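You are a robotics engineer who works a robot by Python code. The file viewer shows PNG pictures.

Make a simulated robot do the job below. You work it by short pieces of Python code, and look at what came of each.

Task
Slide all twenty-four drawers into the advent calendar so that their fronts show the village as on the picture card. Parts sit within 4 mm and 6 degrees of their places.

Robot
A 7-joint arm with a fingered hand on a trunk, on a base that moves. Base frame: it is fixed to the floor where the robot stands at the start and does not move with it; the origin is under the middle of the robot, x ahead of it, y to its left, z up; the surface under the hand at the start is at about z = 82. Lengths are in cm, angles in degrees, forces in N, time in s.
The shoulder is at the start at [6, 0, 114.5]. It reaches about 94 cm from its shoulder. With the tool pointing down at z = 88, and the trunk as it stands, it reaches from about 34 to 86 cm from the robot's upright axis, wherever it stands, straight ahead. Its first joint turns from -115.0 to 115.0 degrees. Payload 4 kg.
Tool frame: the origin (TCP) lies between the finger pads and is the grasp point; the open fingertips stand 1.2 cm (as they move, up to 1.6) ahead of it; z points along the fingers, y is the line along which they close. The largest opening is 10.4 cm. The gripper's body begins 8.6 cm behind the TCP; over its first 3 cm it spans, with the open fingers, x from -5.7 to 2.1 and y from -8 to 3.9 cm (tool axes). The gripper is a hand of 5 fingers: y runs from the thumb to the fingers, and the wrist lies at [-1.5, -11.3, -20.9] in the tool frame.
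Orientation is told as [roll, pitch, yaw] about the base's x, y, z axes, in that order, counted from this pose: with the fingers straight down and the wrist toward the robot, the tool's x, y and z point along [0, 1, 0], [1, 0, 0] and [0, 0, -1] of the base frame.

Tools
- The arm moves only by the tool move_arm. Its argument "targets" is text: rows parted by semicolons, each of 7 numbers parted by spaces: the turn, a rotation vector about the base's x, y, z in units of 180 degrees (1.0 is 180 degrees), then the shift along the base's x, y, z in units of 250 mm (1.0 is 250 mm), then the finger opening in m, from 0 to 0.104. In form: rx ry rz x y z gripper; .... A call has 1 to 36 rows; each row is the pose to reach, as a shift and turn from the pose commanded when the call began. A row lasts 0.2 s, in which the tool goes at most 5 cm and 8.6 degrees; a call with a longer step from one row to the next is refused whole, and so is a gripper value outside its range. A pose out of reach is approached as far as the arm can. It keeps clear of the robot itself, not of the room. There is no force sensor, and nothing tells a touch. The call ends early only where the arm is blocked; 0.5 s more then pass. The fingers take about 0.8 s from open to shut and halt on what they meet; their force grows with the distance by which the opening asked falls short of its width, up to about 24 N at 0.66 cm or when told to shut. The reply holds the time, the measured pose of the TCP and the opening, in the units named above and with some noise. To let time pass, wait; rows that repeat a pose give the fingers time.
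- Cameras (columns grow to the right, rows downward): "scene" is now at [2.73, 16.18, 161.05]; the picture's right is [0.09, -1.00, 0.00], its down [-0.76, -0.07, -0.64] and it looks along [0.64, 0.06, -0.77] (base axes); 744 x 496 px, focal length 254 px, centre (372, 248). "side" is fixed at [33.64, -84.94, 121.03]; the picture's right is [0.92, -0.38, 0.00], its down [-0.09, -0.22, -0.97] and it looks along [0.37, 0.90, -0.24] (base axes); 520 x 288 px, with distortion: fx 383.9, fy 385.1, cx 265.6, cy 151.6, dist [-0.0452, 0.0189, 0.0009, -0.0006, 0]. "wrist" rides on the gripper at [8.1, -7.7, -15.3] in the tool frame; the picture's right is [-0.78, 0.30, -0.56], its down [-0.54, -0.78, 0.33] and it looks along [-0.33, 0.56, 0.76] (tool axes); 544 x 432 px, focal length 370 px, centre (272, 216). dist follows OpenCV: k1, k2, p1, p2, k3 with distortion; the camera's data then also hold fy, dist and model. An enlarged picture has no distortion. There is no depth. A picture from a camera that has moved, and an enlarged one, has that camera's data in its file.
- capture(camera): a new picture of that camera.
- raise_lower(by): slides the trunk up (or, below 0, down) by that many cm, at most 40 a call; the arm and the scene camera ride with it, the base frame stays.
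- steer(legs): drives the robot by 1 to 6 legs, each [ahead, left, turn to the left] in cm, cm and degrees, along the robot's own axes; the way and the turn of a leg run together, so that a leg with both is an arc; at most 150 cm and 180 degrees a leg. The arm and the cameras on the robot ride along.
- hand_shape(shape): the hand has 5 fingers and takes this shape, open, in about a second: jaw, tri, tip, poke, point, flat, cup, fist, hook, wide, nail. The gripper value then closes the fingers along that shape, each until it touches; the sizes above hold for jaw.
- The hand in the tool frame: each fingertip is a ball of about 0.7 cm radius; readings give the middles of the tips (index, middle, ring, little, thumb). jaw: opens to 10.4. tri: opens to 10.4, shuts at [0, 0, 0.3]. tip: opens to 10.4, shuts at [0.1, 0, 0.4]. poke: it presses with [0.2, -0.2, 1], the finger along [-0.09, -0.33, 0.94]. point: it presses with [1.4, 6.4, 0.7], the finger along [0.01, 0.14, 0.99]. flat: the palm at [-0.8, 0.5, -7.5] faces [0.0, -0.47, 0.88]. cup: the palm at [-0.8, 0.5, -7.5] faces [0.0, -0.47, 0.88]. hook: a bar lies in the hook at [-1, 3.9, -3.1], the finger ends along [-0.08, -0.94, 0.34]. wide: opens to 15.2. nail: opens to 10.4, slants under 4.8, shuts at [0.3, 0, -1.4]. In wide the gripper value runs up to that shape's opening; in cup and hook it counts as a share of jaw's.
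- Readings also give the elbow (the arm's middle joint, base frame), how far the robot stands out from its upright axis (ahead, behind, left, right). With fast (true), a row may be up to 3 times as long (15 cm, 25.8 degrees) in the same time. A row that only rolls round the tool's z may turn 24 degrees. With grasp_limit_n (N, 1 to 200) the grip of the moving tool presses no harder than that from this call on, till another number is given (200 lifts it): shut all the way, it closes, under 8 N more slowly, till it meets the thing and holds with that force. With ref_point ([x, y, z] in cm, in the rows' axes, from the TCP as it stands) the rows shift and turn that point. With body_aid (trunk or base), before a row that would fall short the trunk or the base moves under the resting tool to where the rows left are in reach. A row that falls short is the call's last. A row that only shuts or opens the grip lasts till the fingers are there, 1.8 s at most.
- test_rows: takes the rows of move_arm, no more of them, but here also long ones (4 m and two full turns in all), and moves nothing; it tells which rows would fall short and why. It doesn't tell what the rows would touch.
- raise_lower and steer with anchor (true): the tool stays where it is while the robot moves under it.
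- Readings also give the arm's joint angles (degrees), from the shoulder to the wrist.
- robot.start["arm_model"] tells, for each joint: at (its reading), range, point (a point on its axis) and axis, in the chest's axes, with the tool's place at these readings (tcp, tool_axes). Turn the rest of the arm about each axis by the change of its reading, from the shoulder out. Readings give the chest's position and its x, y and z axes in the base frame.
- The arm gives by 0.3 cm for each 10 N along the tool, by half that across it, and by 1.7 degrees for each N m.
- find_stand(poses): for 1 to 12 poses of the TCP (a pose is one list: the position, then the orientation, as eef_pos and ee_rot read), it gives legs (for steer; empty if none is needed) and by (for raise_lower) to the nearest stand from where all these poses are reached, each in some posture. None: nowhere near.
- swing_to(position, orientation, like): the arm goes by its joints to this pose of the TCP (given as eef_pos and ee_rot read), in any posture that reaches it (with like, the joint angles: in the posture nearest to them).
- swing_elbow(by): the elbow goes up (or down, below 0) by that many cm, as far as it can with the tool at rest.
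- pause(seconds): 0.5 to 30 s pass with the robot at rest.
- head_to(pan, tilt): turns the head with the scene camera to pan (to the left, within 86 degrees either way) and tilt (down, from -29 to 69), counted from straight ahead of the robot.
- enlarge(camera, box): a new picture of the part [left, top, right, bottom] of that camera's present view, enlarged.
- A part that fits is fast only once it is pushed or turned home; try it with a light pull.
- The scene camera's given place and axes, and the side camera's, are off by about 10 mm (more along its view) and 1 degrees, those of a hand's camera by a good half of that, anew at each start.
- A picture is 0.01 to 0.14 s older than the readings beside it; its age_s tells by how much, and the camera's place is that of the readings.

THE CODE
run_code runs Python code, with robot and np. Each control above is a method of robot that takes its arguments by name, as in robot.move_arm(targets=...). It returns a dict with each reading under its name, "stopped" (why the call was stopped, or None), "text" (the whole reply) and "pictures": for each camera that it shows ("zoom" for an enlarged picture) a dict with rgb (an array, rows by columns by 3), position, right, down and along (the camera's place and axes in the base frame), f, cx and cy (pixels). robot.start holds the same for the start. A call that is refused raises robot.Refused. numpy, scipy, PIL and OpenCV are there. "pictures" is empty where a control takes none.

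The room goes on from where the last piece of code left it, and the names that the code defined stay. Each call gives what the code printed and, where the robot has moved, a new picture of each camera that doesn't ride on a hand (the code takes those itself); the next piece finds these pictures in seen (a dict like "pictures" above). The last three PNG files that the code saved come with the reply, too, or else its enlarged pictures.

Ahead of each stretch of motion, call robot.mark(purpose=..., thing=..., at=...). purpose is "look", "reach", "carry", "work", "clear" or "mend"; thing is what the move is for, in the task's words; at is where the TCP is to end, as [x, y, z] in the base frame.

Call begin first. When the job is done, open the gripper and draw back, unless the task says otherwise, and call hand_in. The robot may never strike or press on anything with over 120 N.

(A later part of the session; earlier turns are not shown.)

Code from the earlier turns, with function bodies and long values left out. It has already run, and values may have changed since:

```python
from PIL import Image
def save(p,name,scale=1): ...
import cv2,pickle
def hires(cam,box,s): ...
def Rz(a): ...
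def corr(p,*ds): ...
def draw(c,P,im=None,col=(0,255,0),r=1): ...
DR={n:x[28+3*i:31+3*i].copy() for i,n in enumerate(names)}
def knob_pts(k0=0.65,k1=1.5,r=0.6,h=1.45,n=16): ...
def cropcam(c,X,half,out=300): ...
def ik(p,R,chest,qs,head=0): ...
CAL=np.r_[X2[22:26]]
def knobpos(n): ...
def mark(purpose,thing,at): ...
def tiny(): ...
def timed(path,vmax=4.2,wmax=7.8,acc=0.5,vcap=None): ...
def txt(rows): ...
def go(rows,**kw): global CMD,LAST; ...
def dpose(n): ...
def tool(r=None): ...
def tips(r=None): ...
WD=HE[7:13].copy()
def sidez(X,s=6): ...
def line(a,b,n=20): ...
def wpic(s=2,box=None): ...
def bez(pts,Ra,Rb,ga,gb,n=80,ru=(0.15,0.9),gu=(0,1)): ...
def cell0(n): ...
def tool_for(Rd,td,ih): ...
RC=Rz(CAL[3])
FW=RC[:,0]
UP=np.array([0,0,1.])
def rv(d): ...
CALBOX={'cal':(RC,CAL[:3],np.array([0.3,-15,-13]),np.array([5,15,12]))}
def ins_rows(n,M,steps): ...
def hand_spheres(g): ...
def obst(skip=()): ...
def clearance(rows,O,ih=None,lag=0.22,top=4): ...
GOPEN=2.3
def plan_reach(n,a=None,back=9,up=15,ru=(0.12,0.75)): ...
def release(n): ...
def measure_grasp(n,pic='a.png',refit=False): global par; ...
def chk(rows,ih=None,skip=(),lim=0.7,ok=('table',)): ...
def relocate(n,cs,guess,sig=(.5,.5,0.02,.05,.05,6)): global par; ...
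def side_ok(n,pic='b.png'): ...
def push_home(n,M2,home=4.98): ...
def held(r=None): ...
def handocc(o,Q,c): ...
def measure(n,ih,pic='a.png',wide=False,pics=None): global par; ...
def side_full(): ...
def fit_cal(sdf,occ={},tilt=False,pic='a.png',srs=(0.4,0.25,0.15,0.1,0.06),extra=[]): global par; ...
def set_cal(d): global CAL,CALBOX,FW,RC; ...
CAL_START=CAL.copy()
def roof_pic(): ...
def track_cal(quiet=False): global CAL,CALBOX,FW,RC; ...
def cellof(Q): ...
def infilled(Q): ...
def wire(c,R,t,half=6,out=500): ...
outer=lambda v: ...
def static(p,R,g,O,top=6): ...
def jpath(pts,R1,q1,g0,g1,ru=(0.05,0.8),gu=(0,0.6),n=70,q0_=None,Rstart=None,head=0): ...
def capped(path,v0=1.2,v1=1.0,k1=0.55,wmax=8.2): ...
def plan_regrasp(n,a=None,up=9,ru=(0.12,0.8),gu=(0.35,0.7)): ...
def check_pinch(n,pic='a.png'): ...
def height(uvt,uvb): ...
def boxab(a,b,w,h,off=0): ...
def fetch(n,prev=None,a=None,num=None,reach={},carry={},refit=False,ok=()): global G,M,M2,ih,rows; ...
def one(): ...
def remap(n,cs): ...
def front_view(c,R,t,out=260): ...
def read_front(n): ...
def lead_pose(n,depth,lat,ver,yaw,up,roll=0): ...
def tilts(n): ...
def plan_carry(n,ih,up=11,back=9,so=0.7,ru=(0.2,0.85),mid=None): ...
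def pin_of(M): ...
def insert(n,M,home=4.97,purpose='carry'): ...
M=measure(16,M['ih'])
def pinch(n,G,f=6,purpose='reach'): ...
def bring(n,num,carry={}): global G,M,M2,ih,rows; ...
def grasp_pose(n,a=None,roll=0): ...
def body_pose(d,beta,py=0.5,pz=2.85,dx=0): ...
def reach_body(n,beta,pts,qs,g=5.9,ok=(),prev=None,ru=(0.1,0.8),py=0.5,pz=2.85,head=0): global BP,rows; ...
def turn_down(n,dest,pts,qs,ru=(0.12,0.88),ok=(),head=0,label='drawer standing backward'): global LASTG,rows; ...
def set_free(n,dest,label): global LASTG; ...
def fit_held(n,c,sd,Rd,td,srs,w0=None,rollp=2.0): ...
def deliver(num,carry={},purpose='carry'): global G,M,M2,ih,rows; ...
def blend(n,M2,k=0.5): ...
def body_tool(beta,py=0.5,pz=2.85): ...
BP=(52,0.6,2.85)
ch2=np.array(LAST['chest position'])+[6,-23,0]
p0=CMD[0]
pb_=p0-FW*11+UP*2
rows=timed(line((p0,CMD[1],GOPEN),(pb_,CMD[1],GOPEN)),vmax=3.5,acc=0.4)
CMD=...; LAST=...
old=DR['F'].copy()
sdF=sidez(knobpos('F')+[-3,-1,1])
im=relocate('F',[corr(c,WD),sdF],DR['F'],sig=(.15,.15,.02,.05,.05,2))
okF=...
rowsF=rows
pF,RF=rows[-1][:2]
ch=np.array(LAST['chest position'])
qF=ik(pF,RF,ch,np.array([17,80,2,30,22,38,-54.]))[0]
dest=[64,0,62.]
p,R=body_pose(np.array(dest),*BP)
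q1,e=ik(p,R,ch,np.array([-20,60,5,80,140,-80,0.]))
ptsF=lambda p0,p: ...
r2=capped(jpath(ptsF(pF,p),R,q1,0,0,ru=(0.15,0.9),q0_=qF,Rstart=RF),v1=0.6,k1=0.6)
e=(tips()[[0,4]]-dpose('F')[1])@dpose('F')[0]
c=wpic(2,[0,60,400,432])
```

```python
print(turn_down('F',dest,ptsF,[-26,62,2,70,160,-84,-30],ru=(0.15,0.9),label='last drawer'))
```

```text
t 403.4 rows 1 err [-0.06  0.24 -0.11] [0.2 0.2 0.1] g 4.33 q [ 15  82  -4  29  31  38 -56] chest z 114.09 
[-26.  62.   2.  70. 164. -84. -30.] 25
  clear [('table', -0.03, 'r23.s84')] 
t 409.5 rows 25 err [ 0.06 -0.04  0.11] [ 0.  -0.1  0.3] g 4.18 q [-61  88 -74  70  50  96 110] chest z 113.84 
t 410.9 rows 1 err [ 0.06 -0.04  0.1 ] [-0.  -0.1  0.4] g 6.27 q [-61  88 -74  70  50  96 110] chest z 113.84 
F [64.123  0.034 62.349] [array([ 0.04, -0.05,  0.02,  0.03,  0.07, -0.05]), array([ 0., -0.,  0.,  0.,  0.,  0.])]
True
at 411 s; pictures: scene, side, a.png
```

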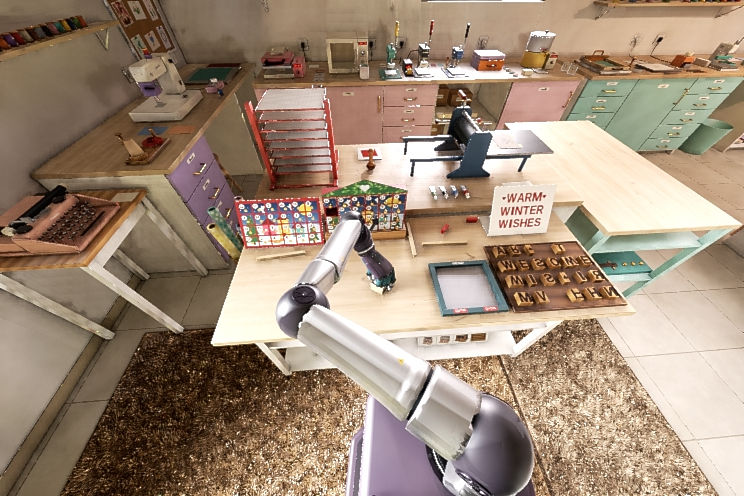

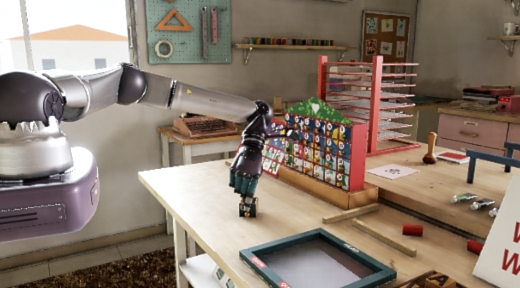

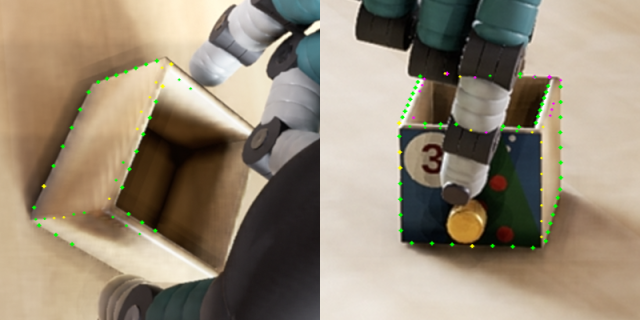

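```python
ZB=0.0
p,R=grasp_pose('F'); ch=np.array(LAST['chest position']); q1,e=ik(p,R,ch,np.array([-25,55,0,122,25,-48,55.])); print(q1.round(0)); D=Rz(DR['F'][2]); p0=CMD[0]
rows=capped(bez([p0,p0+UP*5.5,p+D@[-1.5,0,8],p+D@[-2.5,0,4.2],p],CMD[1],R,6.2,GOPEN,ru=(0.12,0.8),gu=(0.35,0.7))); print(len(rows))
pe,Re=tool_for(*lead_pose(3,-.7,.25,.25,8,8.5),M['ih']); pe2,Re2=tool_for(*lead_pose(3,5,.05,.04,0,0),M['ih'])
print(robot.test_rows(targets=txt(rows+[(p+UP*8,R,0),(pe-FW*6,Re,0),(pe,Re,0),(pe2,Re2,0)]))['text'][:250])
if chk(rows,ok=('table','dF','kF')):
    mark('reach','drawer 3',p); r=go(rows); G=measure_grasp('F',pic='c.png',refit=True); track_cal()
```

```text
[-18.  53.  -0. 129.  11. -53.  53.]
17
would fall short: row 15, 16, 17 (row 15: the arm would meet the robot's body; short by 0.4 cm and 0.0 degrees; another posture of the arm reaches the last pose; with body_aid the robot looks for a place from which the rows are in reach)
fingertips a
  clear [('dF', 0.04, 'r15.s12'), ('kF', 0.37, '~r0.s0'), ('table', 0.45, 'r15.s0')] would fall short: row 15, 16, 17 (row 15: the arm would meet the robot's body; short by 0.4 cm and 0.0 degrees; another posture of the arm reaches the last pose; with body_aid the robot looks for a place from which the rows are in reach)
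fingertips at the last pose, as now bent (base frame): [[67.1, -2.8, 83.1], [61.4, -3.9, 86.6], [60.2, -5.2, 86.3], [59.4, -6.3, 86.1], [60.5, 1.3, 83.2]]
at 411 s; pictures: scene, side
```

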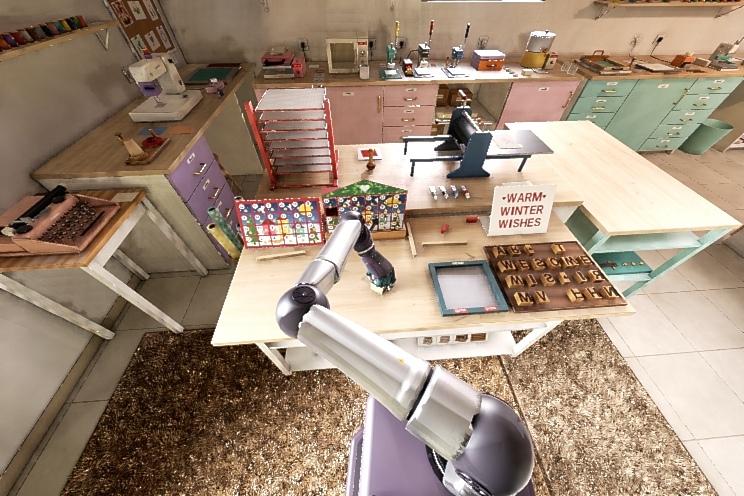

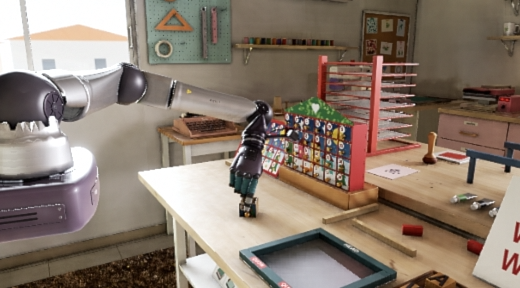

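```python
cands=[]
for a,ru in[(52,(0.12,0.8)),(56,(0.12,0.8)),(52,(0.15,0.7))]:
    p,R=grasp_pose('F',a); q1,e=ik(p,R,ch,np.array([-25,55,0,122,25,-48,55.]))
    rows=capped(jpath([p0,p0+UP*5.5,p+D@[-1.5,0,8],p+D@[-2.5,0,4.2],p],R,q1,6.2,GOPEN,ru=ru,gu=(0.35,0.7)))
    t_=robot.test_rows(targets=txt(rows+[(p+UP*8,R,0),(pe-FW*6,Re,0),(pe,Re,0),(pe2,Re2,0)]))['text']; print(a,ru,len(rows),t_[:170].split('\n')[0]); cands.append(rows)
for a in(56,60):
    p,R=grasp_pose('F',a)
    rows=capped(bez([p0,p0+UP*5.5,p+D@[-1.5,0,8],p+D@[-2.5,0,4.2],p],CMD[1],R,6.2,GOPEN,ru=(0.12,0.8),gu=(0.35,0.7)))
    t_=robot.test_rows(targets=txt(rows+[(p+UP*8,R,0),(pe-FW*6,Re,0),(pe,Re,0),(pe2,Re2,0)]))['text']; print(a,len(rows),t_[:170].split('\n')[0]); cands.append(rows)
tiny()
```

```text
52 (0.12, 0.8) 19 would fall short: row 17, 18, 19 (row 17: the arm would meet the robot's body; short by 0.5 cm and 0.0 degrees; another posture of the arm reaches the last pose; with bod
56 (0.12, 0.8) 19 every row is in reach
52 (0.15, 0.7) 19 would fall short: row 17, 18, 19 (row 17: the arm would meet the robot's body; short by 0.4 cm and 0.0 degrees; another posture of the arm reaches the last pose; with bod
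56 17 every row is in reach
60 17 every row is in reach
at 411 s; pictures: scene, side, t.png
```

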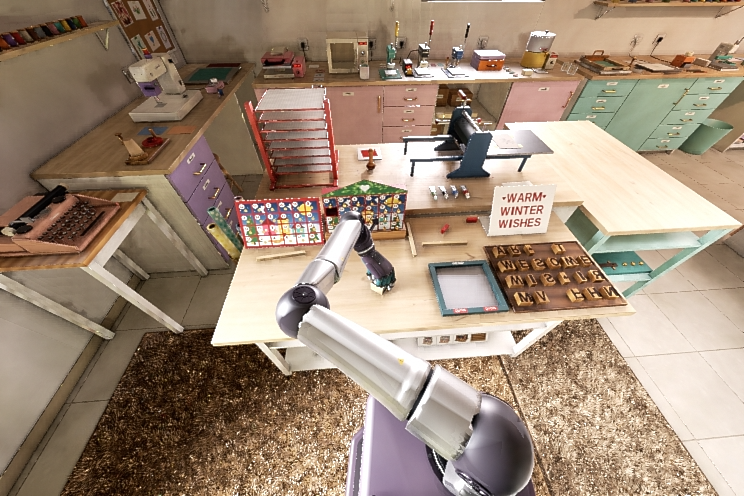

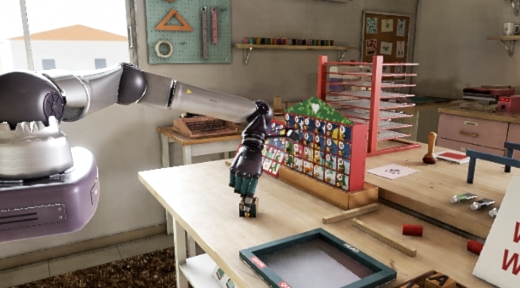

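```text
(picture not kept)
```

```python
p,R=grasp_pose('F',58)
rows=capped(bez([p0,p0+UP*5.5,p+D@[-1.5,0,8],p+D@[-2.5,0,4.2],p],CMD[1],R,6.2,GOPEN,ru=(0.12,0.8),gu=(0.35,0.7)))
if chk(rows,ok=('table','dF','kF')):
    mark('reach','drawer 3',p); r=go(rows); print(r['elbow']); G=measure_grasp('F',pic='c.png',refit=True); track_cal()
```

```text
clear [('dF', 0.04, 'r15.s12'), ('kF', 0.37, '~r0.s0'), ('table', 0.45, 'r15.s0')] 
t 414.9 rows 17 err [ 0.11 -0.14 -0.  ] [ 0.1  0.  -0. ] g 2.2 q [-82  94 -63 127 160  50 -32] chest z 114.1 
[25.56, 19.61, 110.66]
pinch-knob [-0.08  0.04 -0.08] inl 52/52 dmap [ 0.15 -0.1   1.78] w [-0.03 -0.01 -0.03  0.04  0.06  0.02] tool-cmd [ 0.1  -0.16 -0.08]
  calendar [-0.    0.02  0.    0.14] 6 0.03
at 415 s; pictures: scene, side, c.png
```

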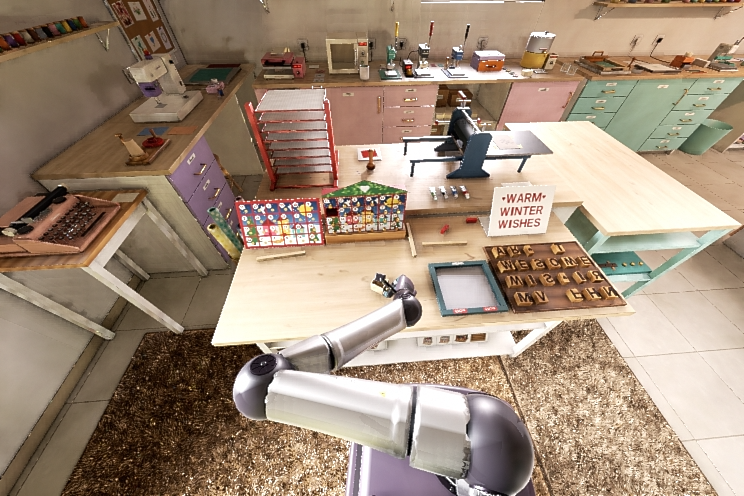

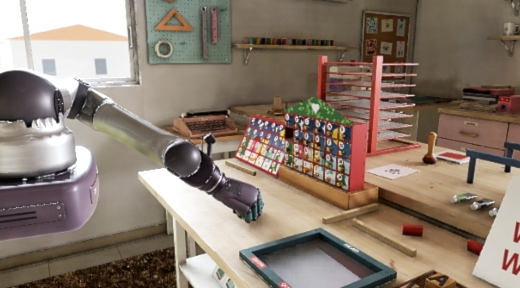

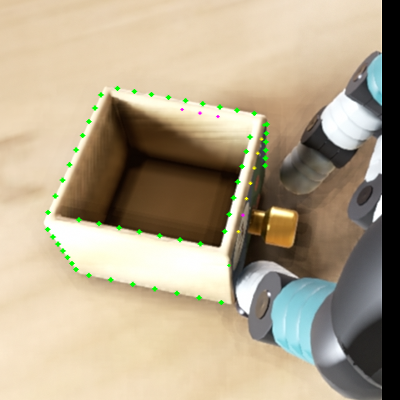

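```python
def track_cal6(quiet=False,_f=track_cal):
    global CAL,RC,FW,CALBOX
    sv=(CAL.copy(),RC,FW,CALBOX); _f(quiet)
    if np.linalg.norm(CAL[:2]-sv[0][:2])<0.06 and abs(CAL[3]-sv[0][3])<0.2: CAL,RC,FW,CALBOX=sv
track_cal=track_cal6
ok=bring('F',3); print(ok)
if ok: one()
```

```text
calendar [0. 0. 0. 0.] 6 0.03
t 416.6 rows 1 err [ 0.11 -0.14  0.01] [ 0.1  0.  -0. ] g 0.59 q [-82  94 -63 127 160  50 -32] chest z 114.1 
  pinched: moved [-0.01 -0.02 -0.04 -0.69 -0.08 -0.33] pinch in drawer [-0.94  0.06  1.09]
  clear [('table', -0.32, '~r0.s96'), ('K11', 1.04, 'r14.s93'), ('cal', 1.07, 'r14.s102')] 
t 420.1 rows 16 err [-0.03  0.13  0.  ] [-0.  -0.1  0. ] g 0.49 q [-56  69 -19  49 142 -75  -8] chest z 114.07 
lead [-0.73  0.21 -0.28  6.75  5.54 -3.16] inl [(13, 13), (48, 48), (8, 8), (42, 50), (32, 60)] w [-0.01 -0.08  0.07] tool-cmd [ 0.03  0.   -0.07] 
  pinch in drawer [-0.95  0.1   1.2 ] tips [0.12, 0.88, 0.37] [0.0, -1.12, 0.22]
t 422.1 rows 8 err [ 0.01 -0.01 -0.01] [-0.2  0.1 -0. ] g 0.7 q [-52  67 -16  49 142 -70 -14] chest z 114.07 
  calendar [ 0.02  0.02  0.   -0.21] 6 0.033
lead [ 1.16  0.07 -0.07  2.9   2.46 -1.95] inl [(0, 0), (30, 31), (0, 0), (23, 26), (34, 50)] w [-0.06 -0.05 -0.06] tool-cmd [ 0.12  0.05 -0.05] 
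t 423.7 rows 6 err [ 0.    0.12 -0.27] [-0.1  0.1  0.1] g 0.68 q [-46  71 -11  39 141 -72 -22] chest z 113.91 
True
at 424 s; pictures: scene, side, d.png
```

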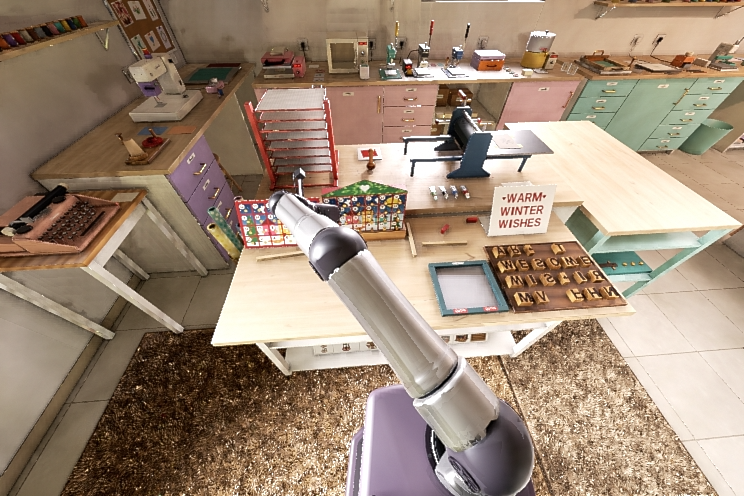

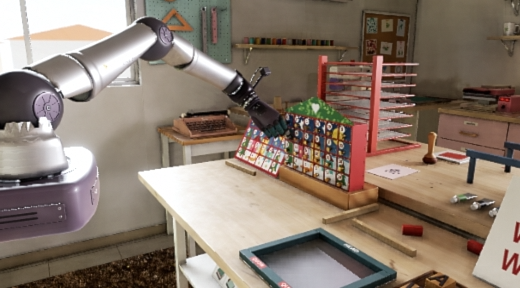

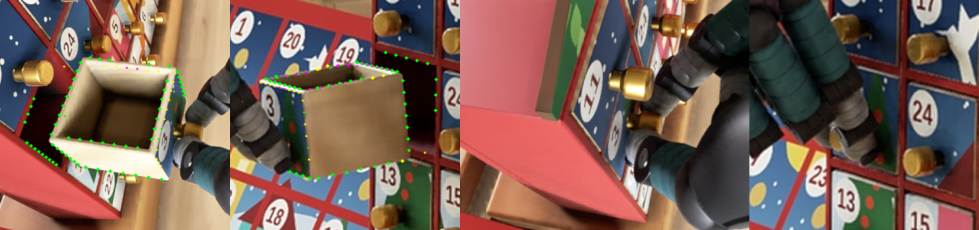

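```python
p0=CMD[0]; pb_=p0-FW*16+UP*3; rows=timed(bez([p0,p0-FW*7,pb_],CMD[1],CMD[1],GOPEN,4.0,gu=(.4,1)),vmax=3.8,acc=0.35)
if chk(rows,ok=('cal',)):
    release(3); mark('clear','drawer 3',pb_); go(rows)
track_cal(); print(CAL-CAL_START)
sdf2=side_full()
# straightened front view, with each knob's end face as it would be when flush
P=np.vstack([knob_pts(1.36,1.36,.47,1.25-0.04,14)[:14]@RC.T+cell0(n) for n in range(1,25)])
q=cropcam(sdf2,CAL[:3]+RC@[0,-2,0],12.5,1100); Image.fromarray(draw(q,P,r=1)).save('a.png')
s_=hires('scene',[228,175,412,255],6); save(s_,'b.png',1.3)
```

```text
clear [('cal', 0.19, '~r0.s12'), ('K24', 0.92, '~r0.s3'), ('K17', 1.39, '~r0.s6')] 
t 425.1 rows 1 err [-0.01 -0.05 -0.14] [-0.1  0.1  0.1] g 2.75 q [-46  71 -11  39 141 -72 -22] chest z 113.91 
t 427.2 rows 8 err [ 0.07 -0.12 -0.12] [-0.  -0.1  0. ] g 3.82 q [-59  47 -12  80 137 -65  -4] chest z 114.0 
  calendar [ 0.    0.01  0.   -0.01] 6 0.035
[0.749 0.117 0.    0.834]
at 427 s; pictures: scene, side, a.png, b.png
```

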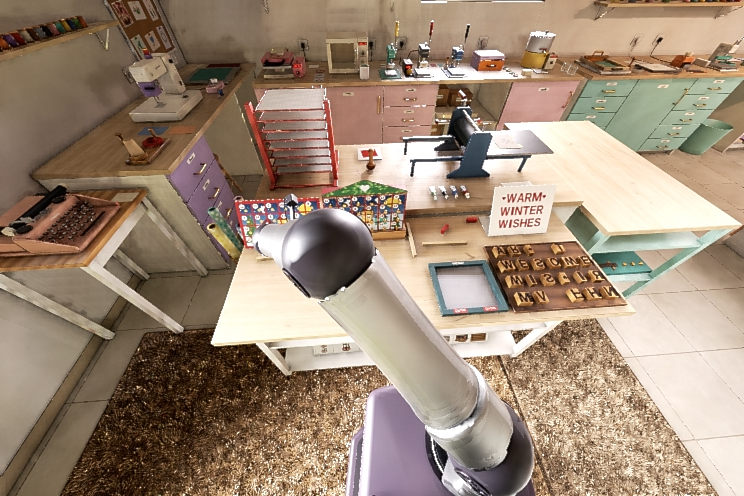

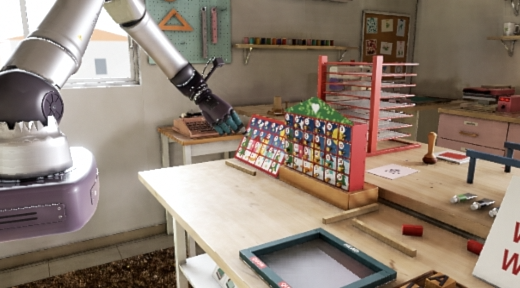

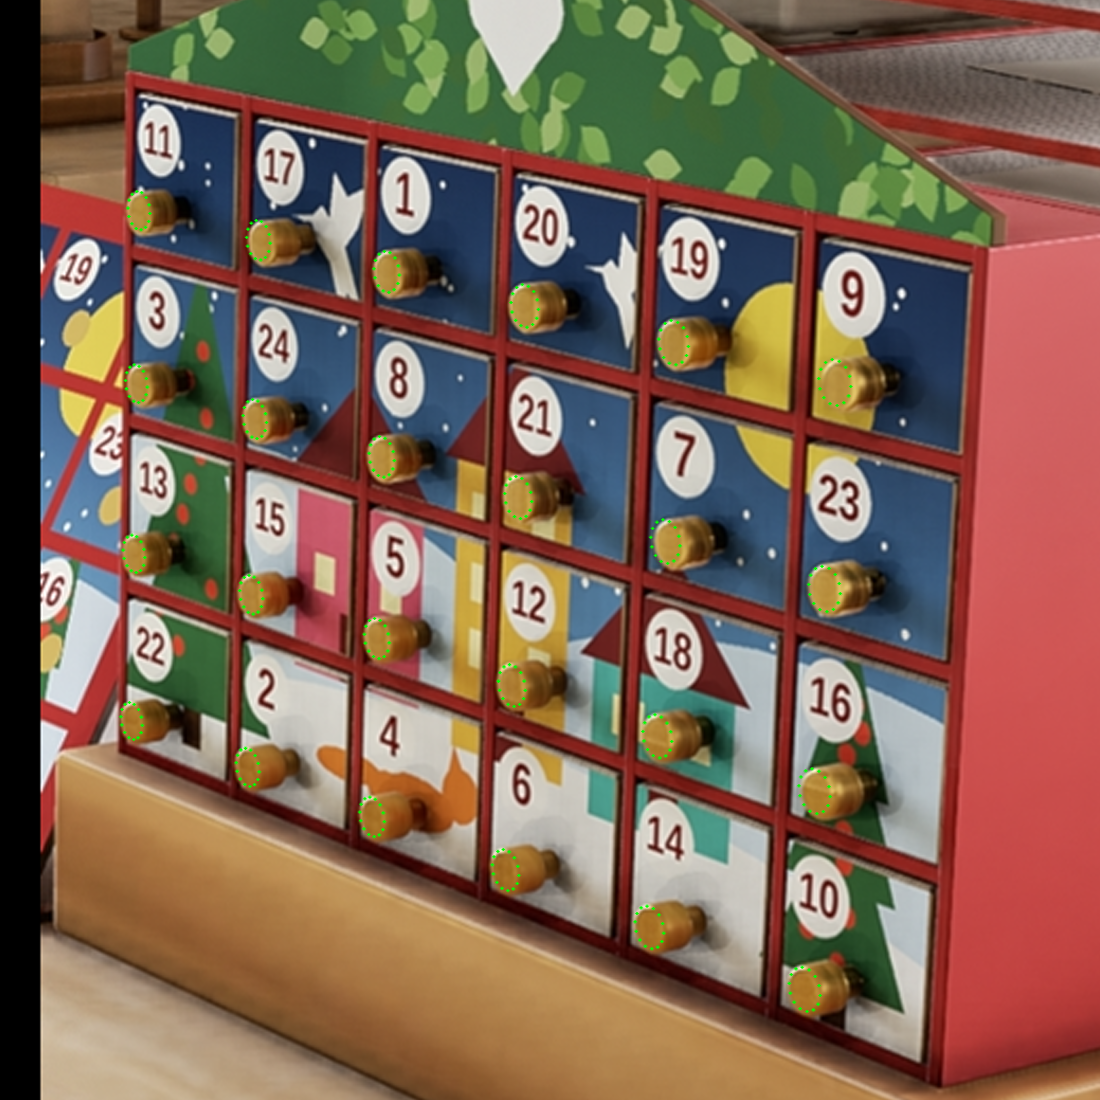

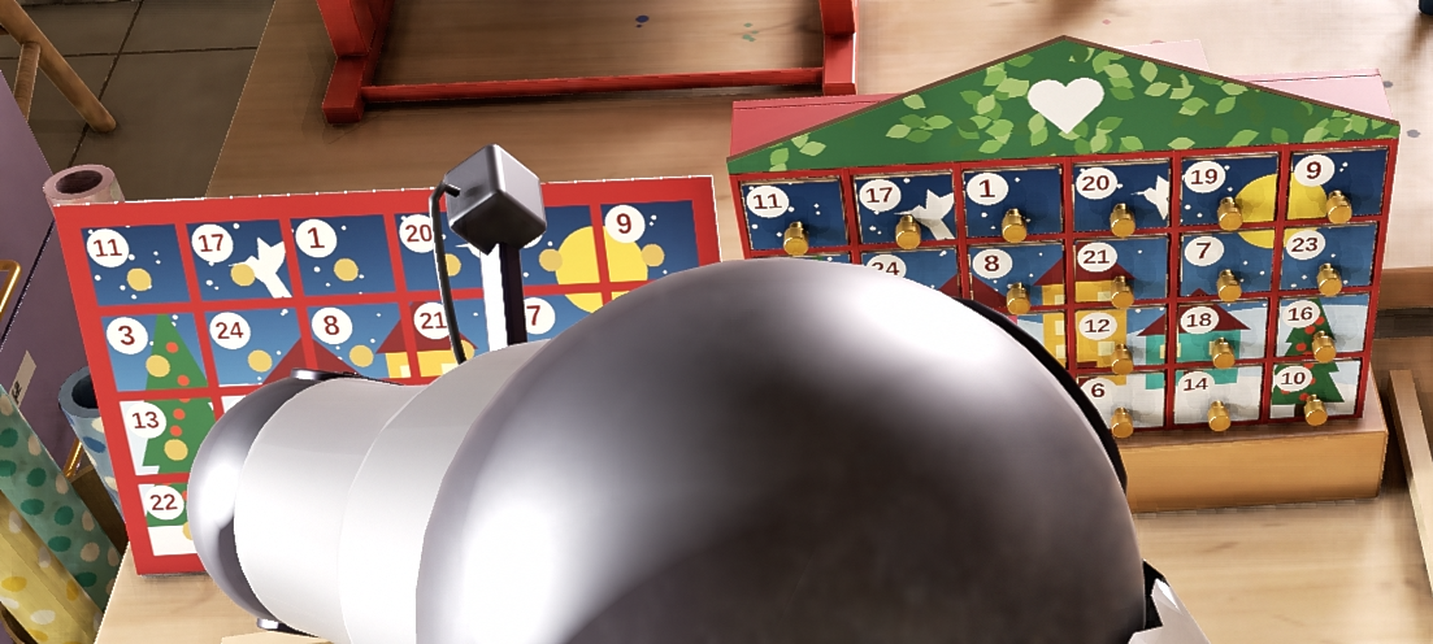

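```python
a=robot.start['pictures']['side']['rgb']; b=robot.capture(camera='side')['pictures']['side']['rgb']
g0=cv2.cvtColor(a,cv2.COLOR_RGB2GRAY); g1=cv2.cvtColor(b,cv2.COLOR_RGB2GRAY)
Image.fromarray(cv2.resize(np.stack([g0,g1,g1],-1)[60:,130:],None,fx=2.6,fy=2.6,interpolation=cv2.INTER_CUBIC)).save('a.png')
print(LAST['eef_pos'],LAST['gripper_width'])
```

```text
[68.91, 18.2, 100.46] 3.82
at 427 s; pictures: a.png
```

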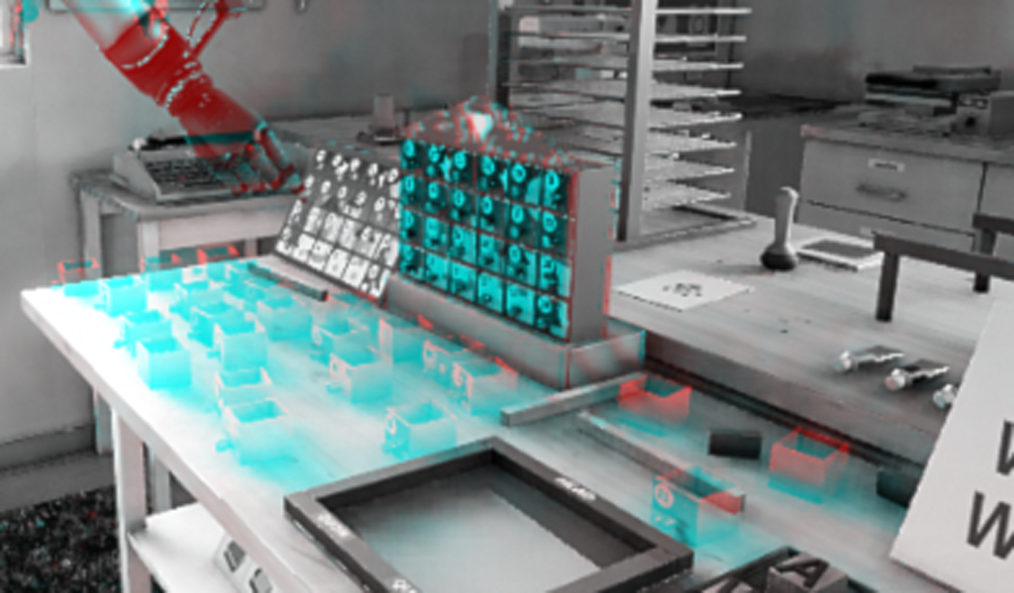

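Request:
hand_in()

```text
Handed in.
```

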